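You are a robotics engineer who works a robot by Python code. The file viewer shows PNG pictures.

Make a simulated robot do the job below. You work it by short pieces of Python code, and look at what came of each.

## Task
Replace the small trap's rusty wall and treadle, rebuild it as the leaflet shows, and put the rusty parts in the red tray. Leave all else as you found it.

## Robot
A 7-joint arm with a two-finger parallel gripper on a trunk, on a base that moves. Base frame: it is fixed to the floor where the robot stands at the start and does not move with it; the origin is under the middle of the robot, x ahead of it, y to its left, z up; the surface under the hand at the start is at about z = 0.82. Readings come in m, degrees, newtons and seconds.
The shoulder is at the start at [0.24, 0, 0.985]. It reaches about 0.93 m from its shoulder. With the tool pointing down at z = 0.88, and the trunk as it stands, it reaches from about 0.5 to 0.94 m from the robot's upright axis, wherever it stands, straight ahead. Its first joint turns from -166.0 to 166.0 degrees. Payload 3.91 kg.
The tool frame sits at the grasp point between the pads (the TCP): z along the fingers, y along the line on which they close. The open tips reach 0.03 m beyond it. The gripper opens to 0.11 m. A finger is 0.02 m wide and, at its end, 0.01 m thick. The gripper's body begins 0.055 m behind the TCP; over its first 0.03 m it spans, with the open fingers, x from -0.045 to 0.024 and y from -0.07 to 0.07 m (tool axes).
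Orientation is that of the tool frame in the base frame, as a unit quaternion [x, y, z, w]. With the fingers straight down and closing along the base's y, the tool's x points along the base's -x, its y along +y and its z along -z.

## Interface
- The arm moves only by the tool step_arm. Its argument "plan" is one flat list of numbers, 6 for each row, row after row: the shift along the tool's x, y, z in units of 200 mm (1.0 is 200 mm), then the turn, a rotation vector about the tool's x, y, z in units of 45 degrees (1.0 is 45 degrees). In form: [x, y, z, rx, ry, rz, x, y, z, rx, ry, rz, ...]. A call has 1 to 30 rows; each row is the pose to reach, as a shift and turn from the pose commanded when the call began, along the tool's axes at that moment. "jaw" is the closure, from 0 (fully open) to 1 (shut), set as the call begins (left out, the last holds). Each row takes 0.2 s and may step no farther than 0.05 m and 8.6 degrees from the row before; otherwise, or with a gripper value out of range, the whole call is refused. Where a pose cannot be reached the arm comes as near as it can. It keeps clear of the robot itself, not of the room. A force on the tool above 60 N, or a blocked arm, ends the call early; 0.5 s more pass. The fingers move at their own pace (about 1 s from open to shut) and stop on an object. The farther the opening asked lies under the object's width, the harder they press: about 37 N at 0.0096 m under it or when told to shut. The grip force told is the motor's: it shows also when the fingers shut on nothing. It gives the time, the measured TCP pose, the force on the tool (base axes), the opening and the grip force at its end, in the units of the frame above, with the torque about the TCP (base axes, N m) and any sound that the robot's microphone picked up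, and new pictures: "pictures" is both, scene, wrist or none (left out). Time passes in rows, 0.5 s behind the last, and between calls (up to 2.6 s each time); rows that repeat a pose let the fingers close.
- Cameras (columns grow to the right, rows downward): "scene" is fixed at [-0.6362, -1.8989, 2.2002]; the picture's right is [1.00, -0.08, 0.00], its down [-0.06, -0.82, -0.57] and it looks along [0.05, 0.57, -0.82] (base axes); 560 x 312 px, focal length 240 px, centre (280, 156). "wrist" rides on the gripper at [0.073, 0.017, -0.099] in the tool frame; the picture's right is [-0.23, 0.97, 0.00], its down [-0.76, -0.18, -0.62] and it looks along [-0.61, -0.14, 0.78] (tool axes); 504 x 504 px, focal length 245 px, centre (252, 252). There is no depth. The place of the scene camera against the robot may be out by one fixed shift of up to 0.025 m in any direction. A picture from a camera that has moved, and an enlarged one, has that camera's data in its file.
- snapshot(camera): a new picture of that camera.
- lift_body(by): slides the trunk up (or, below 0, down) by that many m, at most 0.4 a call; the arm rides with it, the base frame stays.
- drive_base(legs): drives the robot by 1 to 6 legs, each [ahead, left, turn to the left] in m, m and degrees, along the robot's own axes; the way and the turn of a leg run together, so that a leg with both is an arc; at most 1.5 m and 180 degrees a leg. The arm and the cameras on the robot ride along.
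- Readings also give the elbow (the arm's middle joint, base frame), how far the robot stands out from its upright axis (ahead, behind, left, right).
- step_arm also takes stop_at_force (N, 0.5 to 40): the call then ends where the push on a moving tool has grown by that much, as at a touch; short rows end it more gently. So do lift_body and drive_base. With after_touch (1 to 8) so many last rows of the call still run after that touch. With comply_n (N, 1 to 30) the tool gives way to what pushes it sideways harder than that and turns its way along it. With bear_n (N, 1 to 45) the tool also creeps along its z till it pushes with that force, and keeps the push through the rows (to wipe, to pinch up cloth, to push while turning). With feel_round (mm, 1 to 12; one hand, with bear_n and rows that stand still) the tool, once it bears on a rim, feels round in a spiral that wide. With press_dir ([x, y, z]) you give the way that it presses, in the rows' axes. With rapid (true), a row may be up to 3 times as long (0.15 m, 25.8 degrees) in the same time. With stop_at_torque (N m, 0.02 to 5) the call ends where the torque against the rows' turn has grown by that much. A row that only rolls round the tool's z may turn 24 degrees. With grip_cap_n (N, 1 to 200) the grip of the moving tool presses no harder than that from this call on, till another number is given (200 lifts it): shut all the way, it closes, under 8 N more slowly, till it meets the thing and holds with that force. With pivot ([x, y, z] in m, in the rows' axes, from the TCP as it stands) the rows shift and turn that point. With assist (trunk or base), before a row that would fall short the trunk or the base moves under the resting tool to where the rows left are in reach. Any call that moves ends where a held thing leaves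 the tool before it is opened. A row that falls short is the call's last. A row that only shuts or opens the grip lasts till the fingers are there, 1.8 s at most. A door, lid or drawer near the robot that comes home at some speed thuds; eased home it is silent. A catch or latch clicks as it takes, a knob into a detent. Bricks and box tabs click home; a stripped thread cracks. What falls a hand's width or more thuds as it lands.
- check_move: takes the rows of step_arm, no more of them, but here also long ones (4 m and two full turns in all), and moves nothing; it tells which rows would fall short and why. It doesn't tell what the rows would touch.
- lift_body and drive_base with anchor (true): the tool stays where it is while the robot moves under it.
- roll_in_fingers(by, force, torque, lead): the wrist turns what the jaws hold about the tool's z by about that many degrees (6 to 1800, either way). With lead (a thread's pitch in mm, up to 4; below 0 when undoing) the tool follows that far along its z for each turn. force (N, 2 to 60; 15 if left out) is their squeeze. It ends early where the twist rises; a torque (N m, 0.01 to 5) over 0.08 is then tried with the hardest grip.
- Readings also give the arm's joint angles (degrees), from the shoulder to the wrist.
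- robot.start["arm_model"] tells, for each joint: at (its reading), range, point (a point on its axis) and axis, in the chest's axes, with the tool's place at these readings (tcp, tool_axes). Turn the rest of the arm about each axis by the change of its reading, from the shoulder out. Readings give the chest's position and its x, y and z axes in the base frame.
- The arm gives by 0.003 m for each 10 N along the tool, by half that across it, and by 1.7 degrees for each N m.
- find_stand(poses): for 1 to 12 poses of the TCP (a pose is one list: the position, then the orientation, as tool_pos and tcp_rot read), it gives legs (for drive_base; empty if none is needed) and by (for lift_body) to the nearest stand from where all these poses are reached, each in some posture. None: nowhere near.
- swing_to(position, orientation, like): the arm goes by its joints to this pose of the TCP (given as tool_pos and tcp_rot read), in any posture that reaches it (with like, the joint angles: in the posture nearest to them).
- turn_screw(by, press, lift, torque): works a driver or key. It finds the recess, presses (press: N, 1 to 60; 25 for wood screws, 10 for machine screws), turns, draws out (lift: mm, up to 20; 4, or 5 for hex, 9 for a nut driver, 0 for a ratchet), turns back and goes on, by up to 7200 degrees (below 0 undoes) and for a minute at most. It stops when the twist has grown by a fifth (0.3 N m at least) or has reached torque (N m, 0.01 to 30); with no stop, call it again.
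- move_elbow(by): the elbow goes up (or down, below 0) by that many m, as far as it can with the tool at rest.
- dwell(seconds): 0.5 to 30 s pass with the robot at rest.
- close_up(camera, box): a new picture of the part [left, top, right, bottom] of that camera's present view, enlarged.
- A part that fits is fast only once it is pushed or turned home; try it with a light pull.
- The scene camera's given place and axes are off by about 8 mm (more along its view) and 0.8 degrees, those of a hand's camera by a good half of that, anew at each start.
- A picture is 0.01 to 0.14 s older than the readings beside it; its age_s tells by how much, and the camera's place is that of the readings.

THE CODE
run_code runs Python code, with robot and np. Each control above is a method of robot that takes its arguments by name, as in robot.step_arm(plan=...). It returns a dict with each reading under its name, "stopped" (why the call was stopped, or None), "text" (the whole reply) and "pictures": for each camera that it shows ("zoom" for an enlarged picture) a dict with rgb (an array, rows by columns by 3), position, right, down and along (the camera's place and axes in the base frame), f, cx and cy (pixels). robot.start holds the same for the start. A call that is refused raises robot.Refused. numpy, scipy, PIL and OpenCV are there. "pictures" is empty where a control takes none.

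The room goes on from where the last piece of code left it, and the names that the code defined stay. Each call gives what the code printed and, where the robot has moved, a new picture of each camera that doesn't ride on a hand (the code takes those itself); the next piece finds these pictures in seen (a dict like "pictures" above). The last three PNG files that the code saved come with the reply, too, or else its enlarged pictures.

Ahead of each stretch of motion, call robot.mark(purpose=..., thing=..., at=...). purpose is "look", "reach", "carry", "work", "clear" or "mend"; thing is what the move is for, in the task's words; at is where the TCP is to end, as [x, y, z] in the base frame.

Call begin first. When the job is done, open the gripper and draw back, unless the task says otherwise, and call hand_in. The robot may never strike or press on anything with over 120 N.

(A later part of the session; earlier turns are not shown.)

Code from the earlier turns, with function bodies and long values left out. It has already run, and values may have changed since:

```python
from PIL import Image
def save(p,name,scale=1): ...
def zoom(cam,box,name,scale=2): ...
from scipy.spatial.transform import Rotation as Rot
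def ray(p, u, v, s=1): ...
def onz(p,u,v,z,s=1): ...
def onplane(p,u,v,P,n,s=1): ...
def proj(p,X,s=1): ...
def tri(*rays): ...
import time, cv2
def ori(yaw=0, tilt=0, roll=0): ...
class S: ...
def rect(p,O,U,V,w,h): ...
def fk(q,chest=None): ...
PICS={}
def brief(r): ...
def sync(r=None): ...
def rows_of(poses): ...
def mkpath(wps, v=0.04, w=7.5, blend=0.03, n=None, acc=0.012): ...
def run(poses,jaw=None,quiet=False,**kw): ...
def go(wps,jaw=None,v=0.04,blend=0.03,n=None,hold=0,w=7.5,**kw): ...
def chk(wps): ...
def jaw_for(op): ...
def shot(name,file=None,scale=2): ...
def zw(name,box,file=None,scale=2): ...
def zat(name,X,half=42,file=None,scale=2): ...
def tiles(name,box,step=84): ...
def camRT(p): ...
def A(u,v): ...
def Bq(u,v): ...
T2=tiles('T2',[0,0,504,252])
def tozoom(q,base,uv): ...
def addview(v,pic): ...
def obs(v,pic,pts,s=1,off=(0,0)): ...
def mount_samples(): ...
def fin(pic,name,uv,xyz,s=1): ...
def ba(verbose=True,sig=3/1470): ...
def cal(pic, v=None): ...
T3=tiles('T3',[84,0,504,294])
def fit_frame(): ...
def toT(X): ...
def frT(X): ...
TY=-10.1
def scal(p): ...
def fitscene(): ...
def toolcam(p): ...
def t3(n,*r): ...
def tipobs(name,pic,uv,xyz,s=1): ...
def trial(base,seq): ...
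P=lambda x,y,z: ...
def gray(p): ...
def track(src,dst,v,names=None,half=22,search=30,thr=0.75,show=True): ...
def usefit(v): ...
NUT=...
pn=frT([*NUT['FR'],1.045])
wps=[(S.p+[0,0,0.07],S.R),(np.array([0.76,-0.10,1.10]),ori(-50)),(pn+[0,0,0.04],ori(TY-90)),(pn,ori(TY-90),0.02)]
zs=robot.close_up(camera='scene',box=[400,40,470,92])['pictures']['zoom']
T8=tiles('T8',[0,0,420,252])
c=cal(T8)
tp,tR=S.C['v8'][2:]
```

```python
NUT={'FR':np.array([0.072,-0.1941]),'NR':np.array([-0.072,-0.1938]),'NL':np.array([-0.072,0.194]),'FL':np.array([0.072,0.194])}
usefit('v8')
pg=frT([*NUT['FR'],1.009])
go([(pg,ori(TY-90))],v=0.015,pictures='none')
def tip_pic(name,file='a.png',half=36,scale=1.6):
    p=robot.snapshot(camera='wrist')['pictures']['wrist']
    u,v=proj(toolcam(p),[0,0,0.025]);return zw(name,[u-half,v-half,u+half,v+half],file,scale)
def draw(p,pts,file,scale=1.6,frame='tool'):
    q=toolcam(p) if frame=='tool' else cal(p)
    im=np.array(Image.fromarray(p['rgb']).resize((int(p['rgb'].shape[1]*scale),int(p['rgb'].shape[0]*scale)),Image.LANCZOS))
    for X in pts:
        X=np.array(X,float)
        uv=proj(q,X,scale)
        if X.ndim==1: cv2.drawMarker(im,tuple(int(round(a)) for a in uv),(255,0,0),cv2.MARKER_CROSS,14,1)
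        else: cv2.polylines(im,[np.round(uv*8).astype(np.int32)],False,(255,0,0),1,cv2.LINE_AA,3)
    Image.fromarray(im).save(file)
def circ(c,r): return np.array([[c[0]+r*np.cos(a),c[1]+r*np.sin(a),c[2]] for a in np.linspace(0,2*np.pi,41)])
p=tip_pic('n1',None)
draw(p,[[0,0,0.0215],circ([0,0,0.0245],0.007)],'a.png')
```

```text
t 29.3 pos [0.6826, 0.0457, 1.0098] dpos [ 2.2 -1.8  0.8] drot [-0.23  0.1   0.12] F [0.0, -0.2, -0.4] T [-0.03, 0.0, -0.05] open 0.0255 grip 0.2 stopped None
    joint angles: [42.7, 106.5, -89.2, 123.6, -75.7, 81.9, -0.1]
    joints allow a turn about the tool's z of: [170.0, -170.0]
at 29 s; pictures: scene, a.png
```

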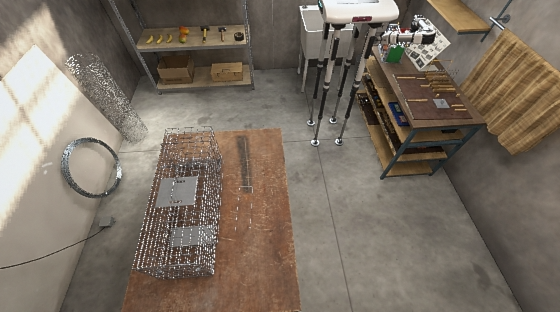

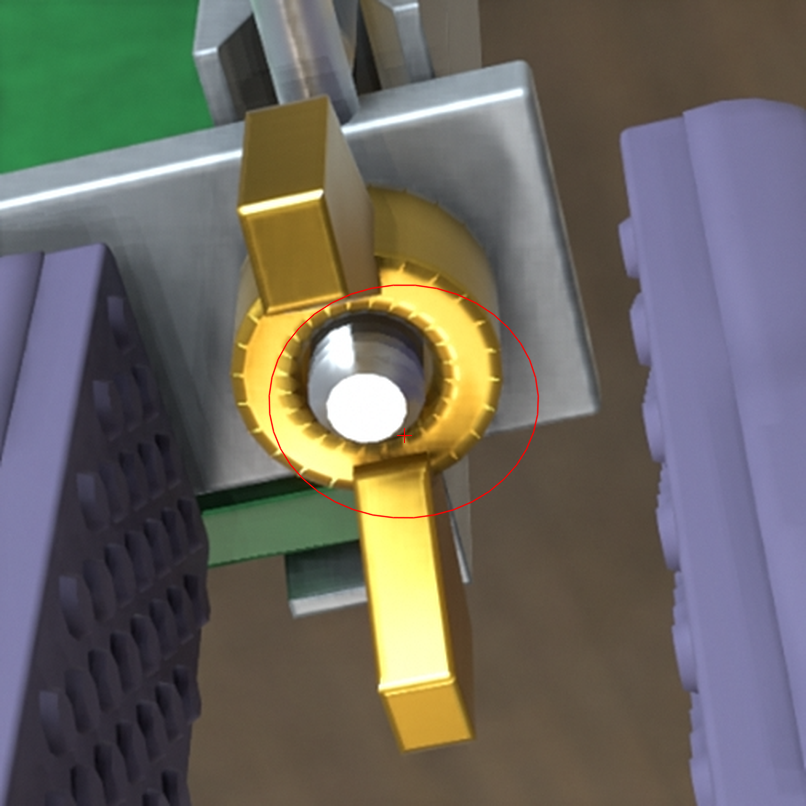

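```python
def toolxy(p,u,v,zt,s=1.6): return onz(toolcam(p),u,v,zt,s)
e=toolxy(p,367,408,0.0222);print(e*1000, toolxy(p,367,373,0.0252)*1000)
e[2]=0
run([(S.p+S.R.apply(e),S.R)]*2,pictures='none')
r=run([(S.p.copy(),S.R)]*3,jaw=1.0,grip_cap_n=25,pictures='none')
p=tip_pic('n2',None)
draw(p,[[0,0,0.0215],circ([0,0,0.0245],0.007)],'a.png')
```

```text
[ 1.5707 -1.5413 22.2   ] [ 1.8641 -1.4901 25.2   ]
t 29.7 pos [0.6804, 0.0464, 1.0104] dpos [ 1.3 -2.9  1.4] drot [-0.16  0.01  0.12] F [0.0, 0.0, -0.1] T [0.02, 0.03, 0.01] open 0.0255 grip 0.2 stopped None
    joint angles: [42.6, 106.6, -89.1, 123.7, -75.7, 81.9, 0.2]
    joints allow a turn about the tool's z of: [170.0, -170.0]
t 31.5 pos [0.6804, 0.0464, 1.0104] dpos [ 1.3 -2.9  1.4] drot [-0.25 -0.06  0.12] F [-0.8, 0.6, 0.7] T [-0.03, -0.01, -0.01] open 0.0129 grip 24.6 stopped None
    mean force: [0.3, -0.07, -0.03]
    joint angles: [42.5, 106.6, -89.1, 123.7, -75.7, 81.9, 0.2]
    joints allow a turn about the tool's z of: [170.0, -170.0]
at 32 s; pictures: scene, a.png
```

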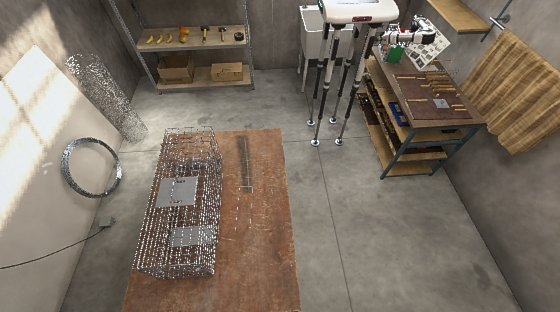

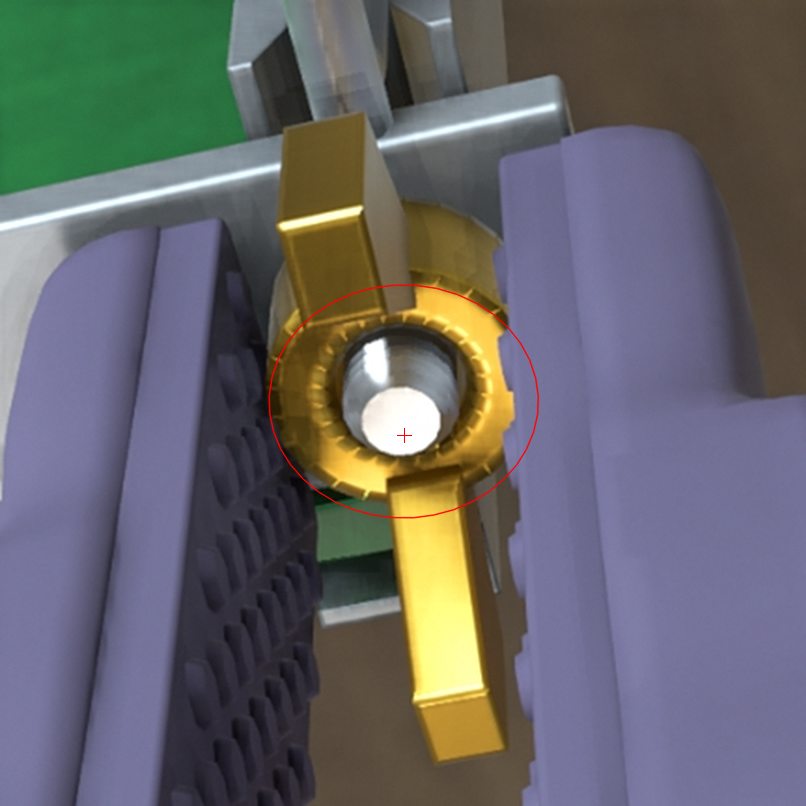

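```python
def spin(deg,dz=0,step=22,first=None,hold=0,dxy=(0,0),**kw):
    # deg>0: counter-clockwise seen from above; dz: rise
    prof=[]
    a=0;s=min(first or 8,step);tot=abs(deg)
    while a<tot-1e-6:
        rem=tot-a
        s_=min(s,rem,max(6,np.sqrt(2*8*rem)-2));a+=s_;prof.append(a/tot);s=min(step,s+8)
    poses=[(S.p+S.R.apply([0,0,-dz*f])+np.array([dxy[0]*f,dxy[1]*f,0]),S.R*Rot.from_euler('z',-deg*f,degrees=True)) for f in prof]
    return run(poses+[poses[-1]]*hold,**kw)
robot.mark(purpose='work',thing='wing nut',at=list(S.p))
NUTZ=S.p[2]
r=spin(90,step=12,first=5,hold=2,stop_at_torque=0.6,pictures='none')
p=tip_pic('n3',None)
draw(p,[[0,0,0.0215],circ([0,0,0.0245],0.007)],'a.png')
```

```text
t 33.8 pos [0.6817, 0.0471, 1.0096] dpos [ 2.6 -2.2  0.6] drot [ 0.08 -0.35  0.  ] F [2.8, 0.8, -1.1] T [-0.03, -0.04, -0.02] open 0.0122 grip 21.1 stopped None
    mean force: [3.08, 0.23, -0.31]
    joint angles: [42.3, 99.4, -85.3, 123.8, -80.0, 88.5, -88.0]
    joints allow a turn about the tool's z of: [260.0, -80.0]
at 34 s; pictures: scene, a.png
```

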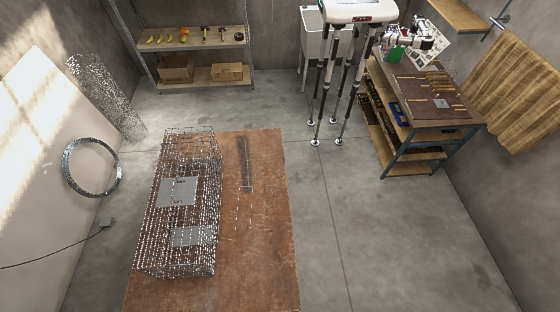

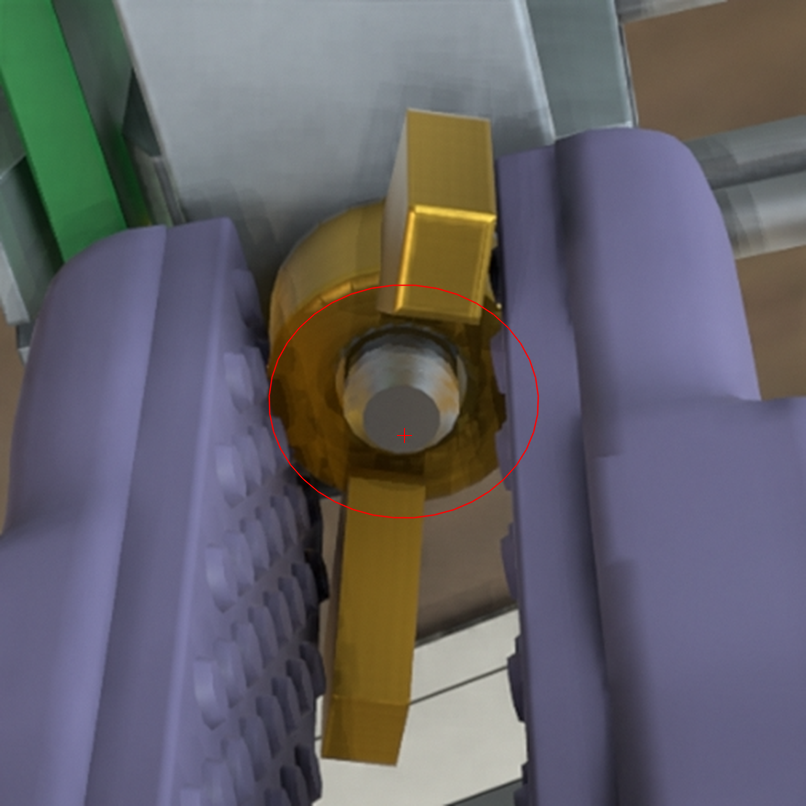

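```python
r=spin(76,dz=0.0003,step=16,hold=2,pictures='none')
p=tip_pic('n4',None)
draw(p,[[0,0,0.0215],circ([0,0,0.0245],0.007)],'a.png')
pcmd=(S.p.copy(),S.R)
r=run([(S.p+[0,0,0.001*k],S.R) for k in (1,2,3)],stop_at_force=4,pictures='none')
p=tip_pic('n5',None)
draw(p,[[0,0,0.0215],circ([0,0,0.0245],0.007)],'b.png')
```

```text
t 35.5 pos [0.6806, 0.0481, 1.0102] dpos [ 1.5 -1.2  0.9] drot [ 0.19 -0.29  0.11] F [0.5, 3.4, 1.0] T [0.03, 0.01, 0.0] open 0.0122 grip 21.8 stopped None
    mean force: [1.23, 3.21, 0.36]
    joint angles: [41.7, 94.5, -82.3, 123.7, -82.2, 93.6, -163.5]
    joints allow a turn about the tool's z of: [340.0, -10.0]
t 36.8 pos [0.6806, 0.048, 1.0102] dpos [ 1.5 -1.3 -2.1] drot [ 0.22 -0.13  0.27] F [1.5, 3.1, -0.6] T [0.0, -0.01, -0.04] open 0.0122 grip 21.2 stopped stopped in row 3: the force on the tool changed by as much as was asked; the commanded pose now lies on the row's line, as far along as the tool got
    joint angles: [41.8, 94.4, -82.3, 123.7, -82.2, 93.6, -163.7]
    joints allow a turn about the tool's z of: [340.0, -10.0]
    stopped in row 3: the force on the tool changed by as much as was asked; the commanded pose now lies on the row's line, as far along as the tool got
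at 37 s; pictures: scene, a.png, b.png
```

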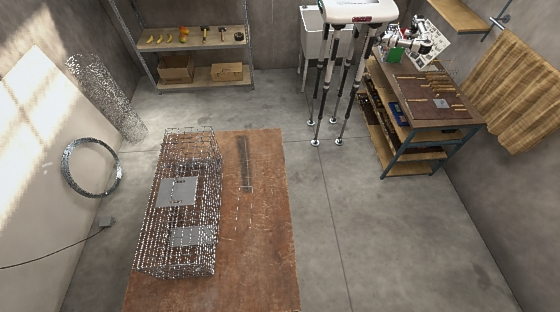

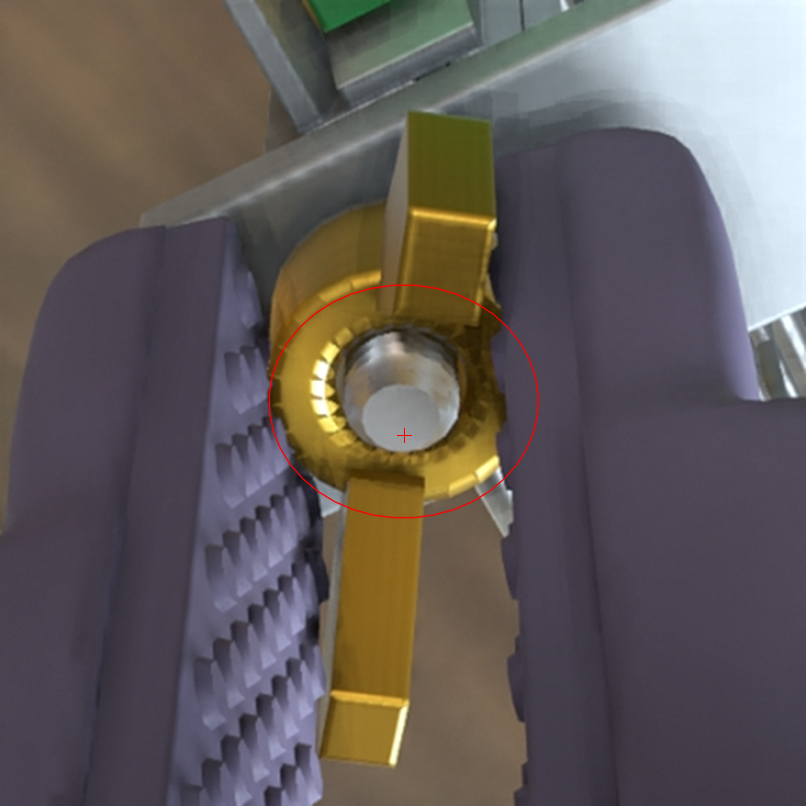

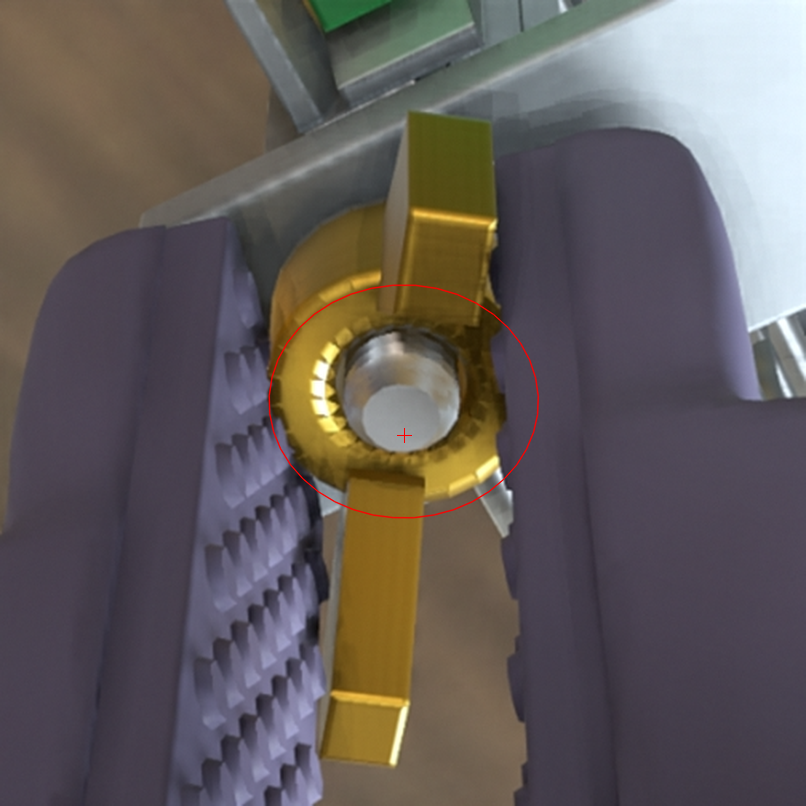

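```python
S.p,S.R=pcmd[0].copy(),pcmd[1]
J_OPEN=jaw_for(0.039);J_NUT=jaw_for(0.006)
def still(jaw=None,n=1,**kw): return run([(S.p.copy(),S.R)]*n,jaw=jaw,pictures='none',quiet=True,**kw)
def line(r,tag=''):
    print(tag,'t',r['t'],'pos',r['tool_pos'],'F',r.get('mean force',r['ft_force']),'T',r['ft_torque'],'op',r['opening'],'g',r['finger_force'],'q7',r['joint angles'][6],r.get('heard',''),'STOP' if r['stopped'] else '')
def pull(d=0.003,f=3.5):
    keep=(S.p.copy(),S.R);z0=S.last['tool_pos'][2]
    a=dict(plan=rows_of([(S.p+[0,0,d*k/3],S.R) for k in (1,2,3)]),stop_at_force=f,pictures='none')
    r=robot.step_arm(**a);S.last=r;line(r,'pull')
    if not r['stopped']: S.p=keep[0]+[0,0,d]
    return not r['stopped']
still(J_OPEN,grip_cap_n=200)
line(spin(-202,dz=0.0005,step=23,pictures='none',quiet=True),'back')
line(still(J_NUT),'shut')
p=tip_pic('n6',None);draw(p,[[0,0,0.0215],circ([0,0,0.0245],0.007)],'a.png',1.2)
line(spin(180,dz=0.0005,step=20,hold=2,pictures='none',quiet=True),'turn')
print(pull())
p=tip_pic('n7',None);draw(p,[[0,0,0.0215],circ([0,0,0.0245],0.007)],'b.png',1.2)
```

```text
back t 40.1 pos [0.681, 0.0483, 1.0117] F [-0.3, 0.5, -0.2] T [0.03, 0.01, -0.02] op 0.0394 g 0.2 q7 36.1  
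shut t 41.5 pos [0.6809, 0.0482, 1.0115] F [0.06, -0.04, 0.06] T [0.02, 0.01, -0.01] op 0.013 g 22.2 q7 36.1  
turn t 44.2 pos [0.6809, 0.0484, 1.012] F [3.31, 0.53, 2.81] T [0.02, -0.1, -0.03] op 0.013 g 22.4 q7 -141.3  
pull t 45.2 pos [0.6809, 0.0484, 1.012] F [0.8, 0.6, -1.1] T [0.02, 0.02, 0.03] op 0.013 g 22.6 q7 -141.5  STOP
False
at 45 s; pictures: scene, a.png, b.png
```

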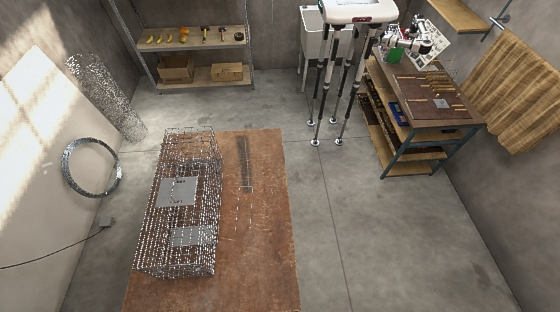

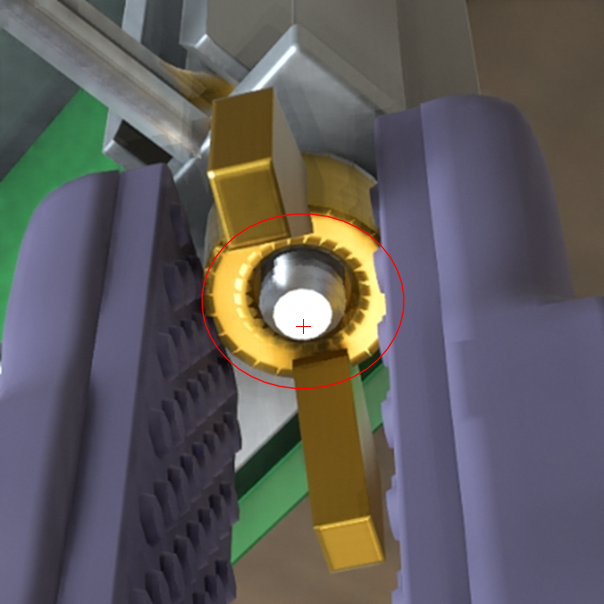

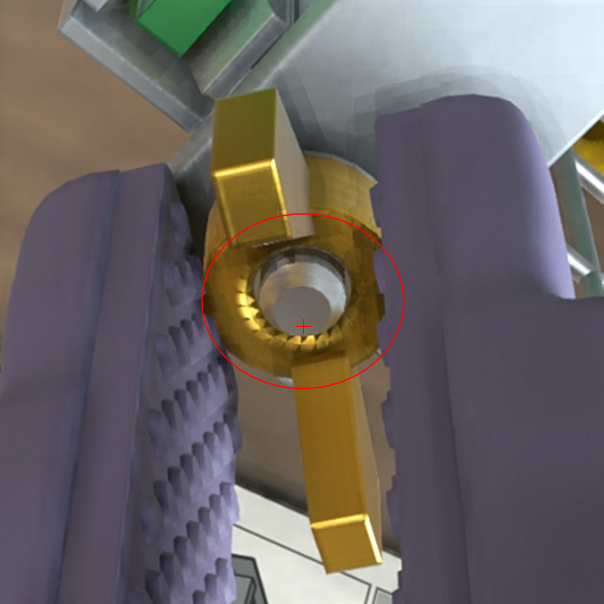

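```python
turned=324
def stroke(dz=0.0007,test=True):
    still(J_OPEN)
    spin(-180,step=23,pictures='none',quiet=True)
    still(J_NUT)
    r=spin(180,dz=dz,step=22,hold=2 if test else 0,pictures='none',quiet=True);line(r,'turn')
    return pull() if test else False
for i in range(3):
    free=stroke();turned+=180;print(turned,free)
    if free: break
p=tip_pic('n8',None);draw(p,[[0,0,0.0215],circ([0,0,0.0245],0.007)],'a.png',1.2)
```

```text
turn t 51.5 pos [0.6817, 0.0472, 1.0112] F [0.67, 0.48, 0.16] T [0.01, 0.01, 0.0] op 0.0132 g 22.0 q7 -141.4  
pull t 52.5 pos [0.6817, 0.0472, 1.0112] F [-0.2, 0.5, 0.4] T [0.01, -0.01, 0.06] op 0.0132 g 22.3 q7 -141.3  STOP
504 False
turn t 59.9 pos [0.6804, 0.0466, 1.0127] F [0.69, 2.98, 0.16] T [0.15, 0.02, -0.06] op 0.0129 g 22.6 q7 -141.4  
pull t 61.0 pos [0.6804, 0.0466, 1.0127] F [1.4, 2.9, -0.1] T [0.04, 0.0, -0.01] op 0.0129 g 22.9 q7 -141.6  STOP
684 False
turn t 68.2 pos [0.6805, 0.0475, 1.0145] F [2.14, 3.15, 0.1] T [0.1, -0.09, -0.05] op 0.0129 g 23.0 q7 -141.3  
pull t 69.5 pos [0.6805, 0.0475, 1.0145] F [0.4, 0.0, 0.5] T [0.01, 0.01, 0.07] op 0.0129 g 22.6 q7 -141.4  STOP
864 False
at 69 s; pictures: scene, a.png
```

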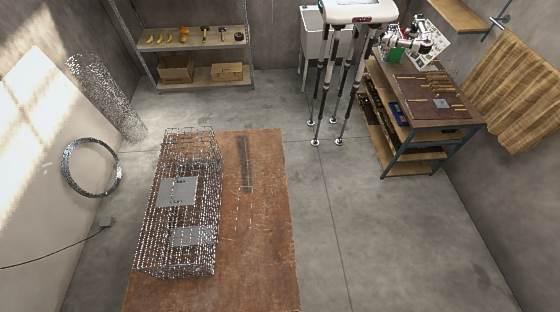

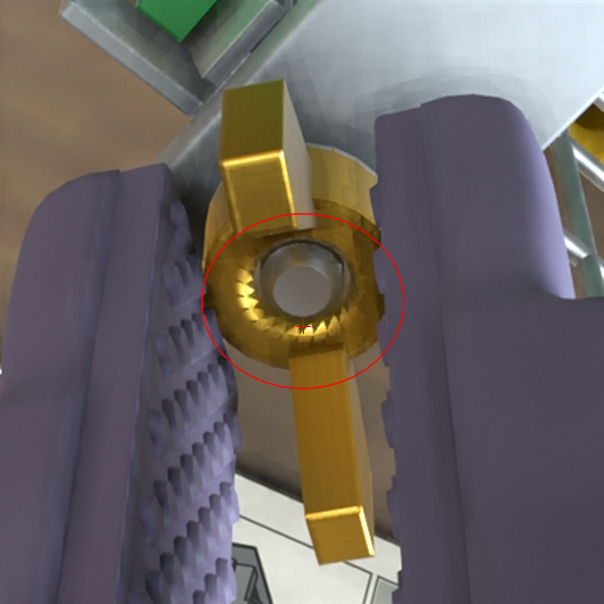

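```python
def stroke(dz=0.0005,test=True,dback=0):
    still(J_OPEN)
    spin(-180,dz=dback,step=23,pictures='none',quiet=True)
    still(J_NUT)
    r=spin(180,dz=dz,step=22,hold=2 if test else 0,pictures='none',quiet=True);line(r,'turn')
    return pull() if test else False
for i in range(2):
    free=stroke(dback=-0.001 if i==0 else 0,test=(i==1));turned+=180;print(turned,free)
    if free: break
p=tip_pic('n9',None);draw(p,[[0,0,0.0215],circ([0,0,0.0245],0.007)],'a.png',1.2)
```

```text
turn t 76.6 pos [0.6819, 0.0484, 1.0139] F [2.1, 3.7, 0.7] T [0.02, -0.11, -0.03] op 0.013 g 22.5 q7 -141.7  
1044 False
turn t 84.2 pos [0.6819, 0.0472, 1.015] F [3.4, 3.34, 0.18] T [0.1, -0.1, 0.01] op 0.0129 g 22.2 q7 -141.3  
pull t 85.2 pos [0.6818, 0.0471, 1.015] F [3.4, 2.5, 0.3] T [0.09, -0.05, 0.01] op 0.0129 g 22.2 q7 -141.5  STOP
1224 False
at 85 s; pictures: scene, a.png
```

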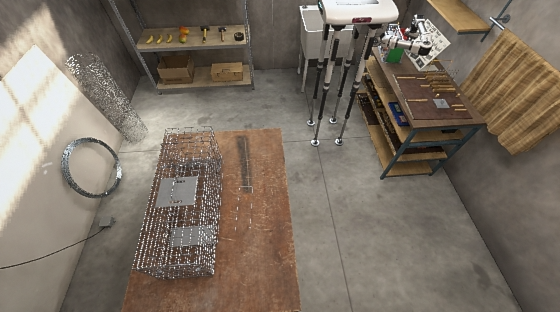

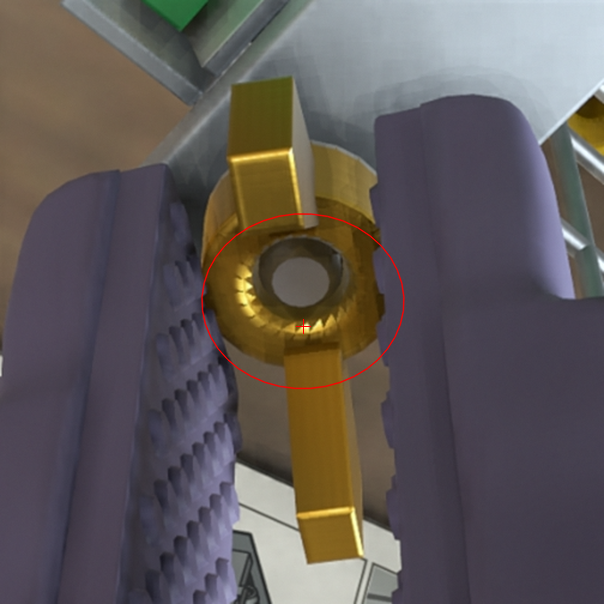

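```python
def Fm(r): return np.array(r.get('mean force',r['ft_force']))
corr=np.array([0.0004,0.0004])
def stroke(dz=0.0005,test=True,dback=0,back=182):
    global corr
    still(J_OPEN)
    spin(-back,dz=dback,dxy=corr,step=23,pictures='none',quiet=True)
    still(J_NUT)
    r=spin(back,dz=dz,step=22,hold=2 if test else 0,pictures='none',quiet=True);line(r,'turn')
    corr=np.clip(Fm(r)[:2]*0.0001,-0.0005,0.0005)
    return pull() if test else False
for i in range(4):
    free=stroke(dback=-0.0005 if i==0 else 0,test=(i%2==1));turned+=180;print(turned,free)
    if free: break
p=tip_pic('n10',None);draw(p,[[0,0,0.0215],circ([0,0,0.0245],0.007)],'a.png',1.2)
```

```text
turn t 92.9 pos [0.6807, 0.0476, 1.0149] F [-0.6, 0.0, 0.4] T [0.03, -0.04, -0.04] op 0.0129 g 22.7 q7 -140.9  
1404 False
turn t 99.3 pos [0.6818, 0.048, 1.0153] F [-0.69, -1.84, -0.2] T [0.01, 0.0, -0.01] op 0.0132 g 22.6 q7 -140.9  
pull t 100.2 pos [0.6809, 0.0481, 1.018] F [-0.7, 0.4, 0.0] T [0.02, -0.02, -0.02] op 0.0132 g 22.5 q7 -140.8  
1584 True
at 100 s; pictures: scene, a.png
```

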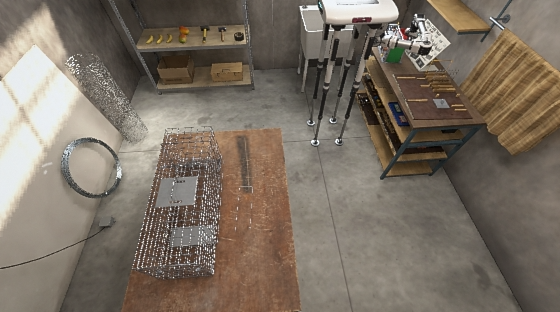

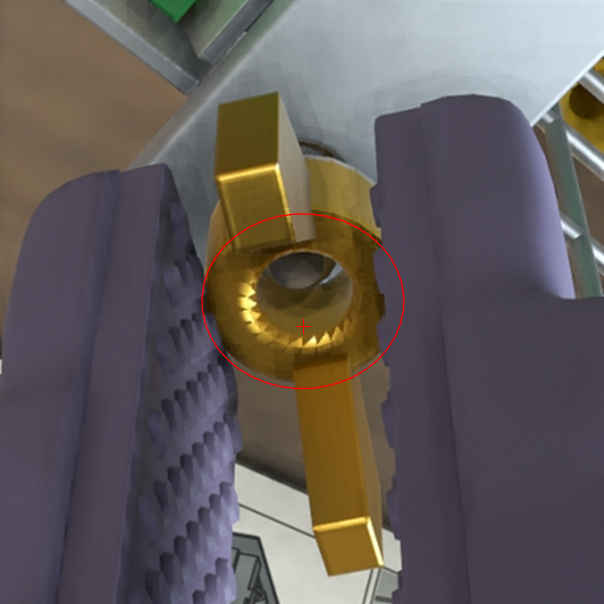

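```python
PARK={'FR':np.array([0.75,-0.07]),'FL':np.array([0.70,-0.07]),'NL':np.array([0.65,-0.07]),'NR':np.array([0.60,-0.075])}
PARKED={}
FR_center=(S.p.copy(),S.R); print(toT(S.p)*1000)
def park(k,via=[]):
    x,y=PARK[k]
    robot.mark(purpose='carry',thing='wing nut',at=[x,y,0.852])
    wps=[(S.p+[0,0,0.045],S.R,0.025)]+via+[(np.array([x,y,1.03]),ori(-5)),(np.array([x,y,0.863]),ori(-5),0.035)]
    go(wps,blend=[0.015]+[0.06]*len(via)+[0.05],pictures='none')
    r=go([(np.array([x,y,0.846]),S.R)],n=5,stop_at_force=2.0,pictures='none')
    PARKED[k]=(S.p.copy(),S.R)
    p=tip_pic('park'+k,None);draw(p,[[0,0,0.0215],circ([0,0,0.0245],0.007)],'a.png',1.2)
park('FR')
```

```text
[  70.7233 -192.0759 1015.9   ]
t 103.9 pos [0.7532, -0.0732, 0.8666] dpos [ 3.2 -3.2  3.6] drot [ 0.    0.   -0.04] F [0.2, -1.2, 0.5] T [0.02, -0.03, -0.02] open 0.0132 grip 23.0 stopped None
    joint angles: [54.5, 87.6, -100.4, 113.9, -96.5, 81.5, -114.8]
    joints allow a turn about the tool's z of: [290.0, -50.0]
t 105.4 pos [0.752, -0.0728, 0.8524] dpos [ 2.  -2.8  6.4] drot [ 0.11 -0.   -0.04] F [-0.2, 0.1, 1.0] T [-0.01, 0.04, 0.02] open 0.0132 grip 22.7 stopped stopped in row 5: the force on the tool changed by as much as was asked; the commanded pose now lies on the row's line, as far along as the tool got
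    joint angles: [54.4, 86.8, -101.9, 113.6, -97.9, 80.4, -114.7]
    joints allow a turn about the tool's z of: [300.0, -50.0]
    stopped in row 5: the force on the tool changed by as much as was asked; the commanded pose now lies on the row's line, as far along as the tool got
at 105 s; pictures: scene, a.png
```

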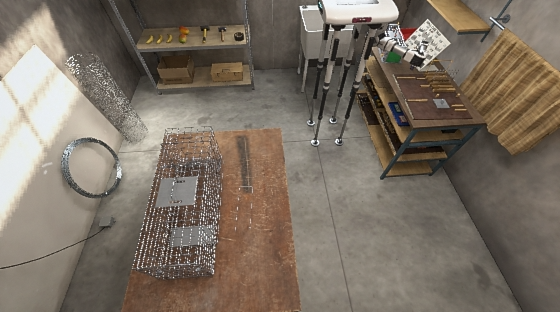

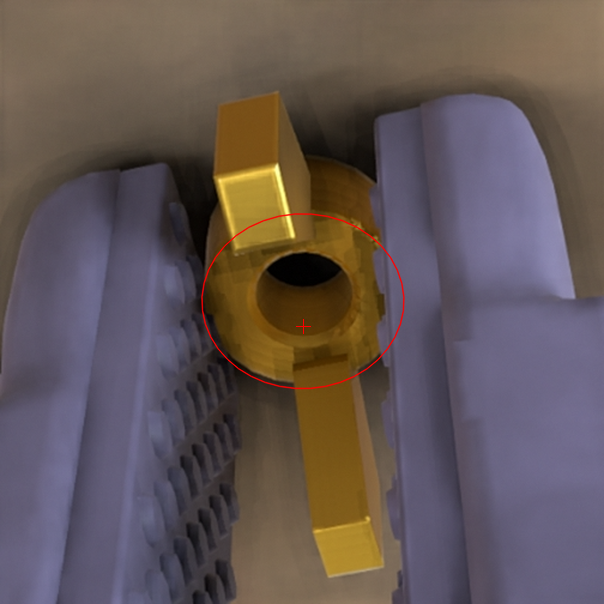

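```python
def release_up(thing,op=0.026,up=0.06):
    robot.mark(purpose='clear',thing=thing,at=list(S.p+[0,0,up]))
    still(jaw_for(op))
def reach_nut(k,via=[],yaw=TY-90):
    pg=frT([*NUT[k],1.0098])
    robot.mark(purpose='reach',thing='wing nut',at=list(pg))
    wps=[(np.array([S.p[0],S.p[1],1.075]),S.R)]+via+[(pg+[0,0,0.06],ori(yaw)),(pg,ori(yaw),0.015)]
    r=chk(wps)
    assert 'every row' in r['text']
    go(wps,blend=[0.04]+[0.06]*len(via)+[0.025],w=8,pictures='none')
    p=tip_pic('reach'+k,None);draw(p,[[0,0,0.0215],circ([0,0,0.0245],0.007)],'a.png');return p
release_up('wing nut')
p=reach_nut('NR')
```

```text
every row is in reach
t 111.4 pos [0.5379, 0.0743, 1.0082] dpos [-0.8  1.3 -1.6] drot [-0.18 -0.15 -0.04] F [1.2, 0.1, -0.7] T [0.02, -0.03, 0.02] open 0.026 grip 0.0 stopped None
    joint angles: [38.2, 104.1, -81.3, 144.0, -74.8, 84.0, 26.1]
    joints allow a turn about the tool's z of: [150.0, -200.0]
at 111 s; pictures: scene, a.png
```

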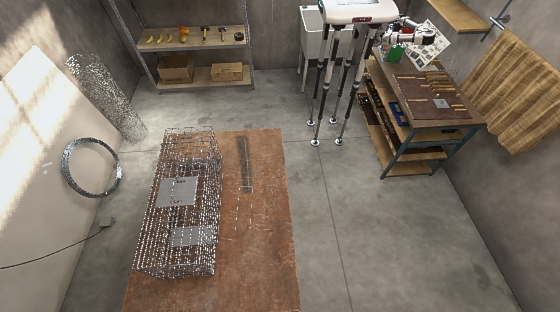

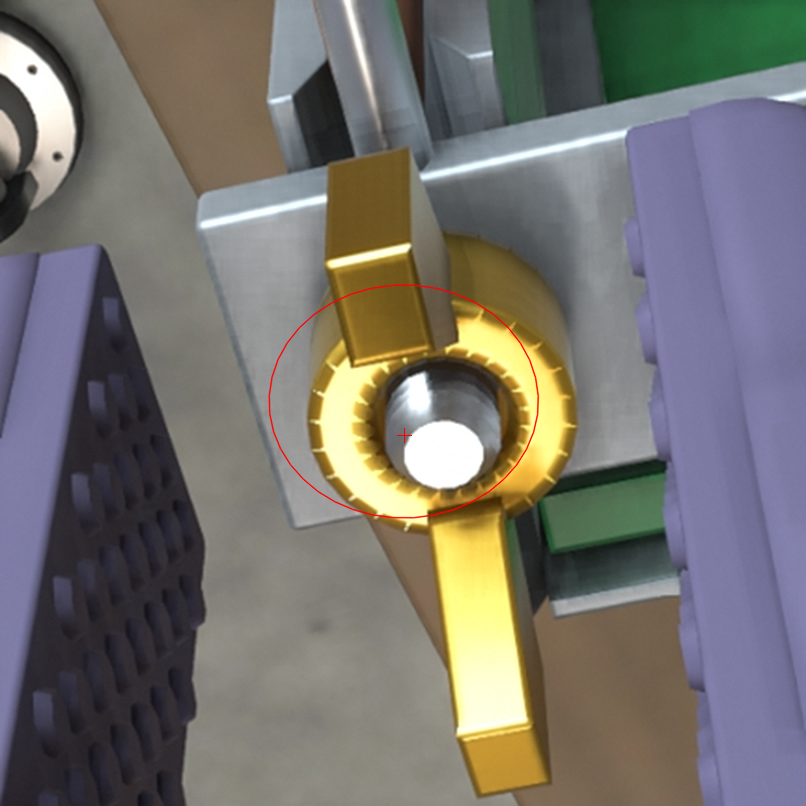

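```python
def center_on(p,u,v,zw_=0.9878,zgoal=1.0098):
    zt=S.last['tool_pos'][2]-zw_
    e=toolxy(p,u,v,zt);print('offset',e*1000);e[2]=0
    run([(S.p+S.R.apply(e)+[0,0,np.clip(zgoal-S.last['tool_pos'][2],-0.002,0.002)*0.8],S.R)]*2,pictures='none',quiet=True)
def undo_first(F1):
    global corr,turned
    robot.mark(purpose='work',thing='wing nut',at=list(S.p))
    line(still(J_NUT),'shut')
    r=spin(F1,dz=0.0004,step=18,first=5,hold=2,pictures='none',quiet=True);line(r,'first')
    corr=np.clip(Fm(r)[:2]*0.0001,-0.0005,0.0005);turned=F1-22
center_on(p,443,455)
undo_first(186)
p=tip_pic('m1',None);draw(p,[[0,0,0.0215],circ([0,0,0.0245],0.007)],'a.png',1.2)
```

```text
offset [-0.969   1.8331 20.4   ]
shut t 113.0 pos [0.5395, 0.0723, 1.0105] F [-0.09, 0.07, -0.2] T [0.0, 0.03, -0.03] op 0.0128 g 25.5 q7 25.6  
first t 116.0 pos [0.5394, 0.0722, 1.011] F [-1.93, -3.17, -0.35] T [-0.12, 0.01, -0.03] op 0.0129 g 22.5 q7 -156.9
at 116 s; pictures: scene, a.png
```

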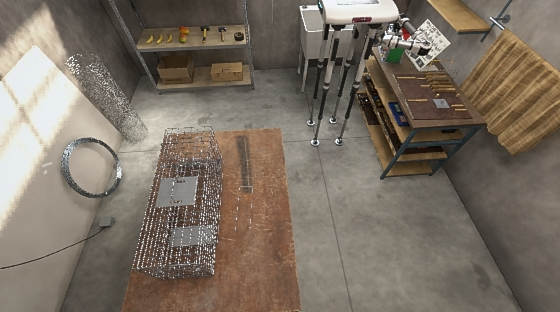

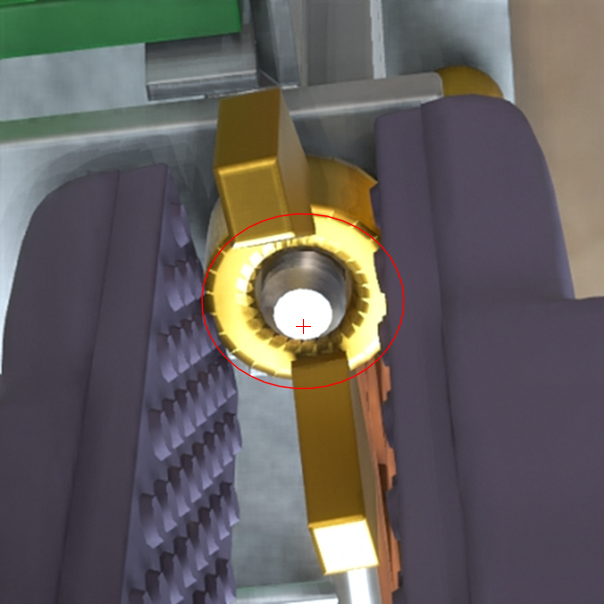

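```python
def undo_rest(n,first_back=182):
    global turned
    for i in range(n):
        b=first_back if i==0 else 182
        free=stroke(test=(i==n-1),back=b);turned+=b
    print(turned,free)
    p=tip_pic('m2',None);draw(p,[[0,0,0.0215],circ([0,0,0.0245],0.007)],'a.png',1.2)
    return free
turned=183
free=undo_rest(7,184)
```

```text
turn t 123.4 pos [0.5395, 0.0732, 1.0106] F [-4.5, 0.8, 0.5] T [0.0, 0.0, -0.02] op 0.0128 g 22.2 q7 -157.3  
turn t 130.5 pos [0.5389, 0.0731, 1.0128] F [-0.8, -0.7, -0.9] T [-0.06, 0.01, -0.02] op 0.0127 g 22.8 q7 -157.0  
turn t 137.6 pos [0.5396, 0.0726, 1.0116] F [0.2, 3.4, -3.7] T [0.06, -0.02, -0.03] op 0.0126 g 22.2 q7 -157.0  
turn t 144.2 pos [0.5391, 0.0731, 1.0139] F [0.4, -3.5, 0.1] T [0.0, 0.0, -0.08] op 0.0128 g 22.2 q7 -156.5  
turn t 150.5 pos [0.539, 0.0736, 1.0128] F [-0.2, 2.0, -0.6] T [0.06, 0.02, -0.04] op 0.0123 g 22.1 q7 -157.1  
turn t 157.6 pos [0.5389, 0.072, 1.0135] F [-0.1, -0.1, 0.0] T [-0.01, -0.01, -0.05] op 0.0123 g 20.1 q7 -157.1  
turn t 164.6 pos [0.5385, 0.0729, 1.0159] F [0.32, -0.33, -0.12] T [-0.04, 0.01, 0.02] op 0.0124 g 20.4 q7 -156.9  
pull t 165.4 pos [0.5385, 0.0726, 1.0186] F [0.0, -0.7, 0.0] T [-0.01, -0.05, 0.03] op 0.0124 g 21.3 q7 -156.7  
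1459 True
at 165 s; pictures: scene, a.png
```

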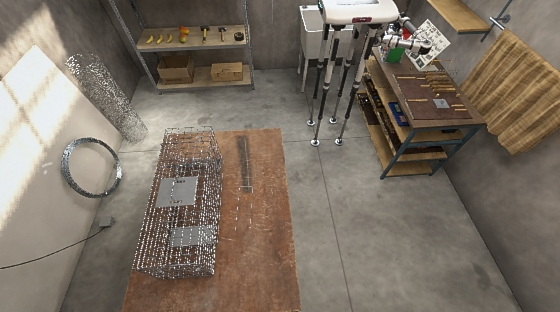

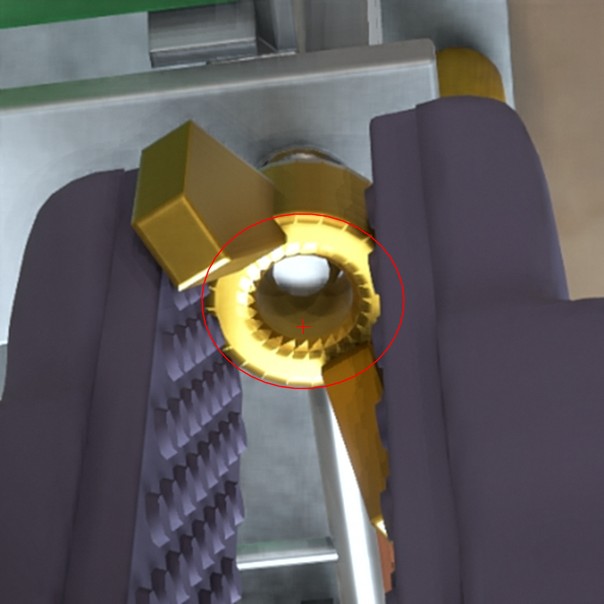

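```python
def park(k,via=[],yaw=-5,up=0.045):
    x,y=PARK[k]
    robot.mark(purpose='carry',thing='wing nut',at=[x,y,0.852])
    wps=[(S.p+[0,0,up],S.R,0.025)]+via+[(np.array([x,y,1.03]),ori(yaw)),(np.array([x,y,0.862]),ori(yaw),0.035)]
    assert 'every row' in chk(wps)['text']
    go(wps,blend=[0.015]+[0.06]*len(via)+[0.05],pictures='none',quiet=True,w=8)
    r=go([(np.array([x,y,0.846]),S.R)],n=5,stop_at_force=2.0,pictures='none')
    PARKED[k]=(S.p.copy(),S.R)
    p=tip_pic('park'+k,None);draw(p,[[0,0,0.0215],circ([0,0,0.0245],0.007)],'b.png',1.0)
    return r
r=park('NR',via=[(np.array([0.60,-0.02,1.06]),ori(10))],yaw=-25)
assert r['stopped'] and 0.848<S.p[2]<0.857
release_up('wing nut')
p=reach_nut('NL',via=[(frT([-0.07,0.0,1.10]),ori(-70))])
```

```text
every row is in reach
t 171.9 pos [0.5993, -0.0751, 0.852] dpos [-0.7 -0.1  6. ] drot [-0.39 -0.15  0.29] F [-0.6, 0.0, 1.3] T [0.02, 0.05, -0.01] open 0.0124 grip 20.7 stopped stopped in row 5: the force on the tool changed by as much as was asked; the commanded pose now lies on the row's line, as far along as the tool got
    joint angles: [65.1, 93.8, -109.0, 141.6, -102.9, 75.7, -77.7]
    joints allow a turn about the tool's z of: [260.0, -100.0]
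    stopped in row 5: the force on the tool changed by as much as was asked; the commanded pose now lies on the row's line, as far along as the tool got
every row is in reach
t 177.9 pos [0.6089, 0.4567, 1.0112] dpos [2.2 1.9 1.4] drot [-0.06  0.25 -0.2 ] F [-0.3, -0.1, 0.8] T [-0.02, -0.01, 0.02] open 0.0262 grip 0.2 stopped None
    joint angles: [-26.1, 103.5, -97.8, 70.2, -74.4, 87.5, 15.3]
    joints allow a turn about the tool's z of: [160.0, -180.0]
at 178 s; pictures: scene, b.png, a.png
```

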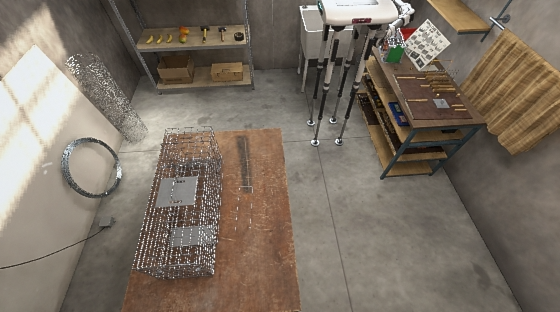

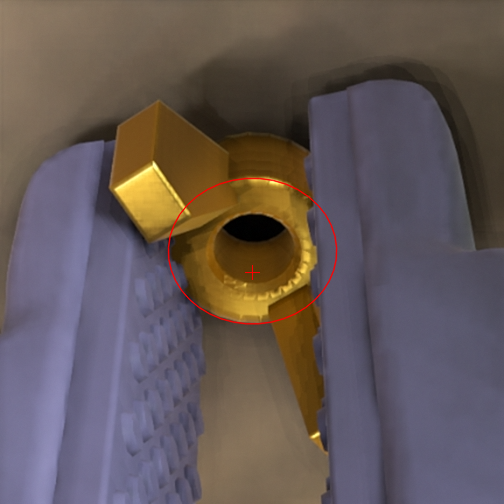

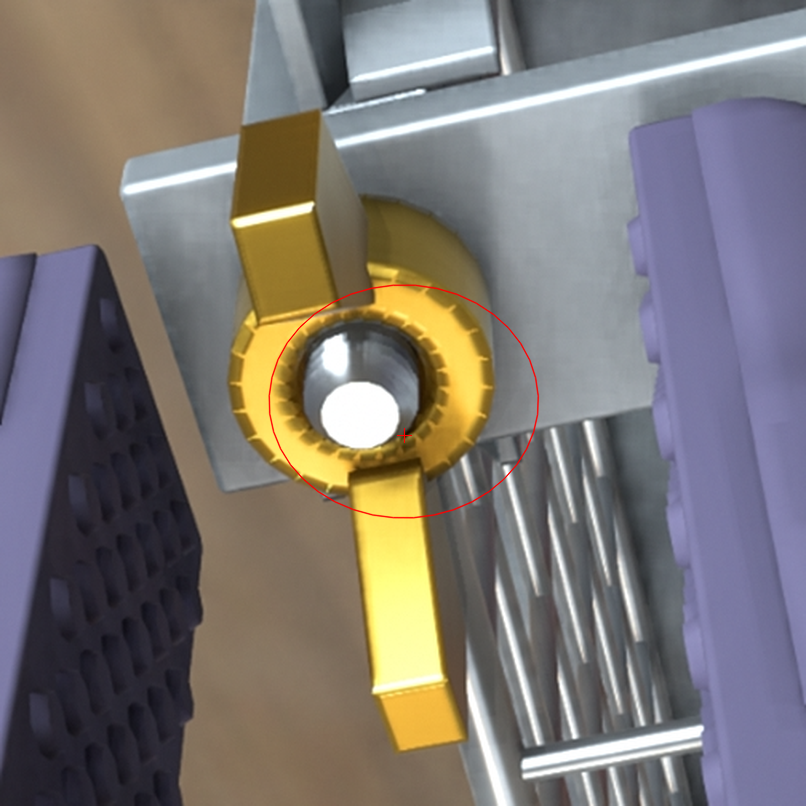

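```python
T9=tiles('T9',[84,0,504,336])
center_on(p,360,415)
undo_first(181)
p=tip_pic('m1',None);draw(p,[[0,0,0.0215],circ([0,0,0.0245],0.007)],'a.png',1.0)
save(PICS['T9_base'],'b.png',1.6)
```

```text
offset [ 0.5499 -2.1729 23.4   ]
shut t 179.8 pos [0.6078, 0.4553, 1.0119] F [-0.07, -0.21, -0.13] T [-0.02, 0.03, -0.01] op 0.013 g 22.4 q7 15.7  
first t 182.7 pos [0.6074, 0.4569, 1.0117] F [0.53, 3.78, 0.06] T [0.21, 0.04, -0.06] op 0.0124 g 19.9 q7 -164.1
at 183 s; pictures: scene, a.png, b.png
```

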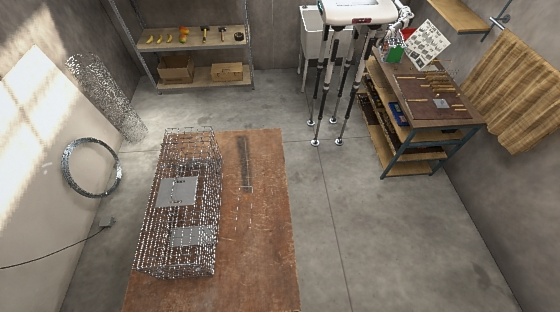

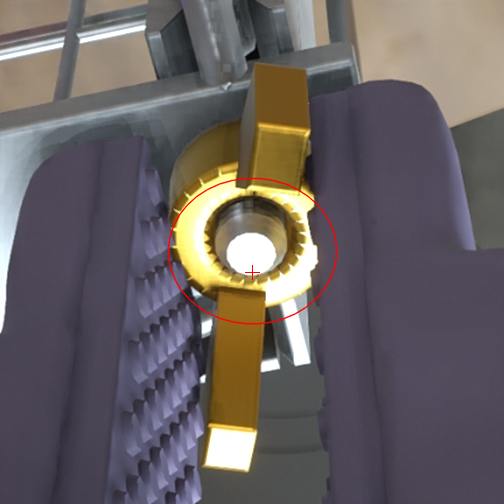

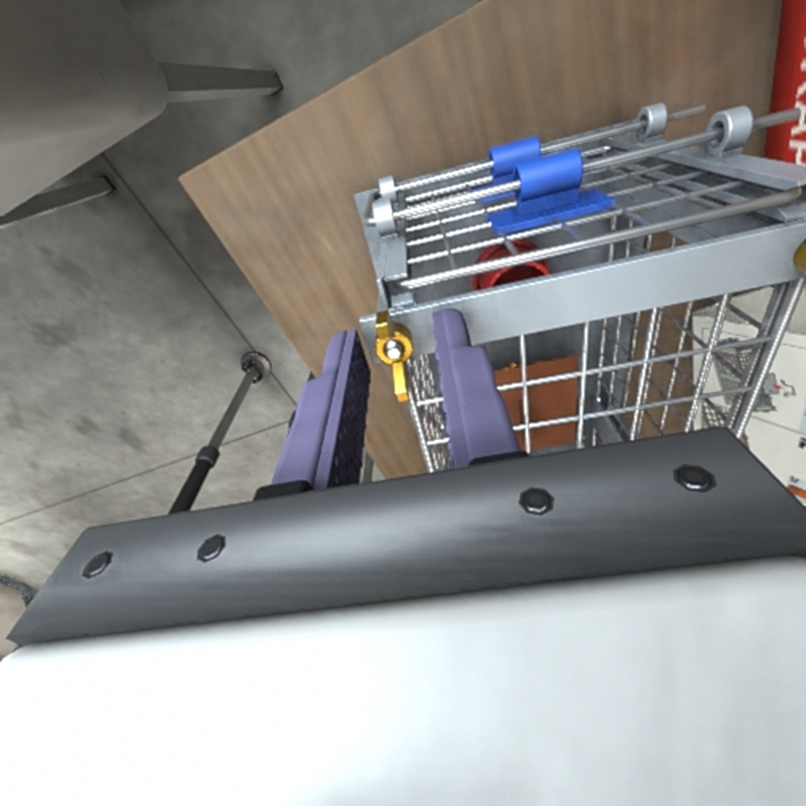

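```python
def undo_rest(n,first_back=181,dback=0):
    global turned
    for i in range(n):
        b=first_back if i==0 else 181
        free=stroke(test=(i==n-1),back=b,dback=dback if i==0 else 0);turned+=b
    print(turned,free)
    p=tip_pic('m2',None);draw(p,[[0,0,0.0215],circ([0,0,0.0245],0.007)],'a.png',1.0)
    return free
free=undo_rest(7,206,-0.0007)
```

```text
turn t 190.6 pos [0.607, 0.457, 1.0103] F [-0.9, 3.6, -0.6] T [0.1, 0.09, -0.03] op 0.013 g 22.8 q7 -164.2  
turn t 197.8 pos [0.6081, 0.4574, 1.0125] F [-2.0, -0.3, 0.8] T [0.02, 0.02, 0.0] op 0.0129 g 23.0 q7 -164.0  
turn t 204.3 pos [0.6081, 0.4569, 1.0115] F [-0.5, 0.5, -0.4] T [0.0, 0.0, -0.02] op 0.0129 g 22.3 q7 -163.8  
turn t 210.6 pos [0.6074, 0.457, 1.013] F [-1.1, -0.7, -0.8] T [-0.02, 0.03, -0.04] op 0.0129 g 22.6 q7 -164.2  
turn t 216.9 pos [0.6079, 0.4577, 1.0121] F [0.4, 2.2, 0.0] T [0.04, 0.0, -0.05] op 0.0127 g 22.2 q7 -163.9  
turn t 223.4 pos [0.6064, 0.4559, 1.0128] F [0.2, -1.0, -1.0] T [0.06, -0.02, -0.04] op 0.0129 g 21.7 q7 -164.1  
turn t 230.6 pos [0.6087, 0.4563, 1.0135] F [-0.93, -0.01, 1.77] T [0.02, -0.02, 0.01] op 0.0127 g 22.0 q7 -164.0  
pull t 231.5 pos [0.6088, 0.4563, 1.0158] F [0.3, 0.4, 0.2] T [-0.01, 0.0, 0.0] op 0.0127 g 22.6 q7 -163.9  
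1451 True
at 232 s; pictures: scene, a.png
```

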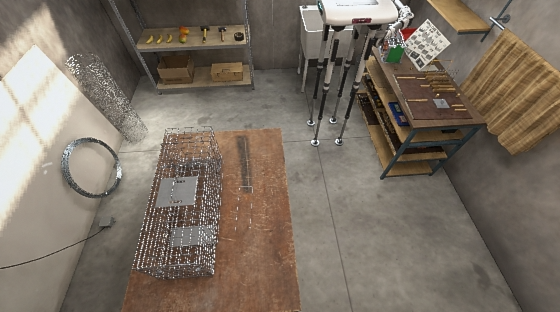

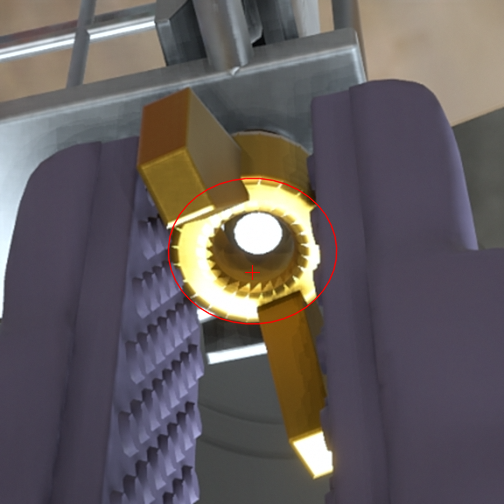

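```python
r=park('NL',via=[(frT([-0.05,0.0,1.10]),ori(35)),(np.array([0.645,-0.02,1.08]),ori(0))],yaw=-16,up=0.07)
assert r['stopped'] and 0.848<S.p[2]<0.857
release_up('wing nut')
p=reach_nut('FL',via=[(frT([0.07,0.0,1.10]),ori(-70))])
```

```text
every row is in reach
t 238.4 pos [0.6499, -0.0703, 0.8524] dpos [-0.1 -0.3  6.4] drot [ 0.32 -0.16 -0.1 ] F [-1.0, -0.1, 0.7] T [-0.02, -0.02, 0.01] open 0.0127 grip 22.9 stopped stopped in row 5: the force on the tool changed by as much as was asked; the commanded pose now lies on the row's line, as far along as the tool got
    joint angles: [63.3, 86.0, -103.7, 132.7, -102.2, 82.4, -93.2]
    joints allow a turn about the tool's z of: [270.0, -80.0]
    stopped in row 5: the force on the tool changed by as much as was asked; the commanded pose now lies on the row's line, as far along as the tool got
every row is in reach
t 244.5 pos [0.7524, 0.4299, 1.0076] dpos [ 4.   0.3 -2.2] drot [-0.23  0.1  -0.2 ] F [0.0, 0.3, 2.1] T [0.05, 0.0, -0.01] open 0.0258 grip 0.1 stopped None
    joint angles: [-26.9, 101.3, -102.0, 46.2, -73.5, 89.5, -7.8]
    joints allow a turn about the tool's z of: [180.0, -160.0]
at 245 s; pictures: scene, b.png, a.png
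```

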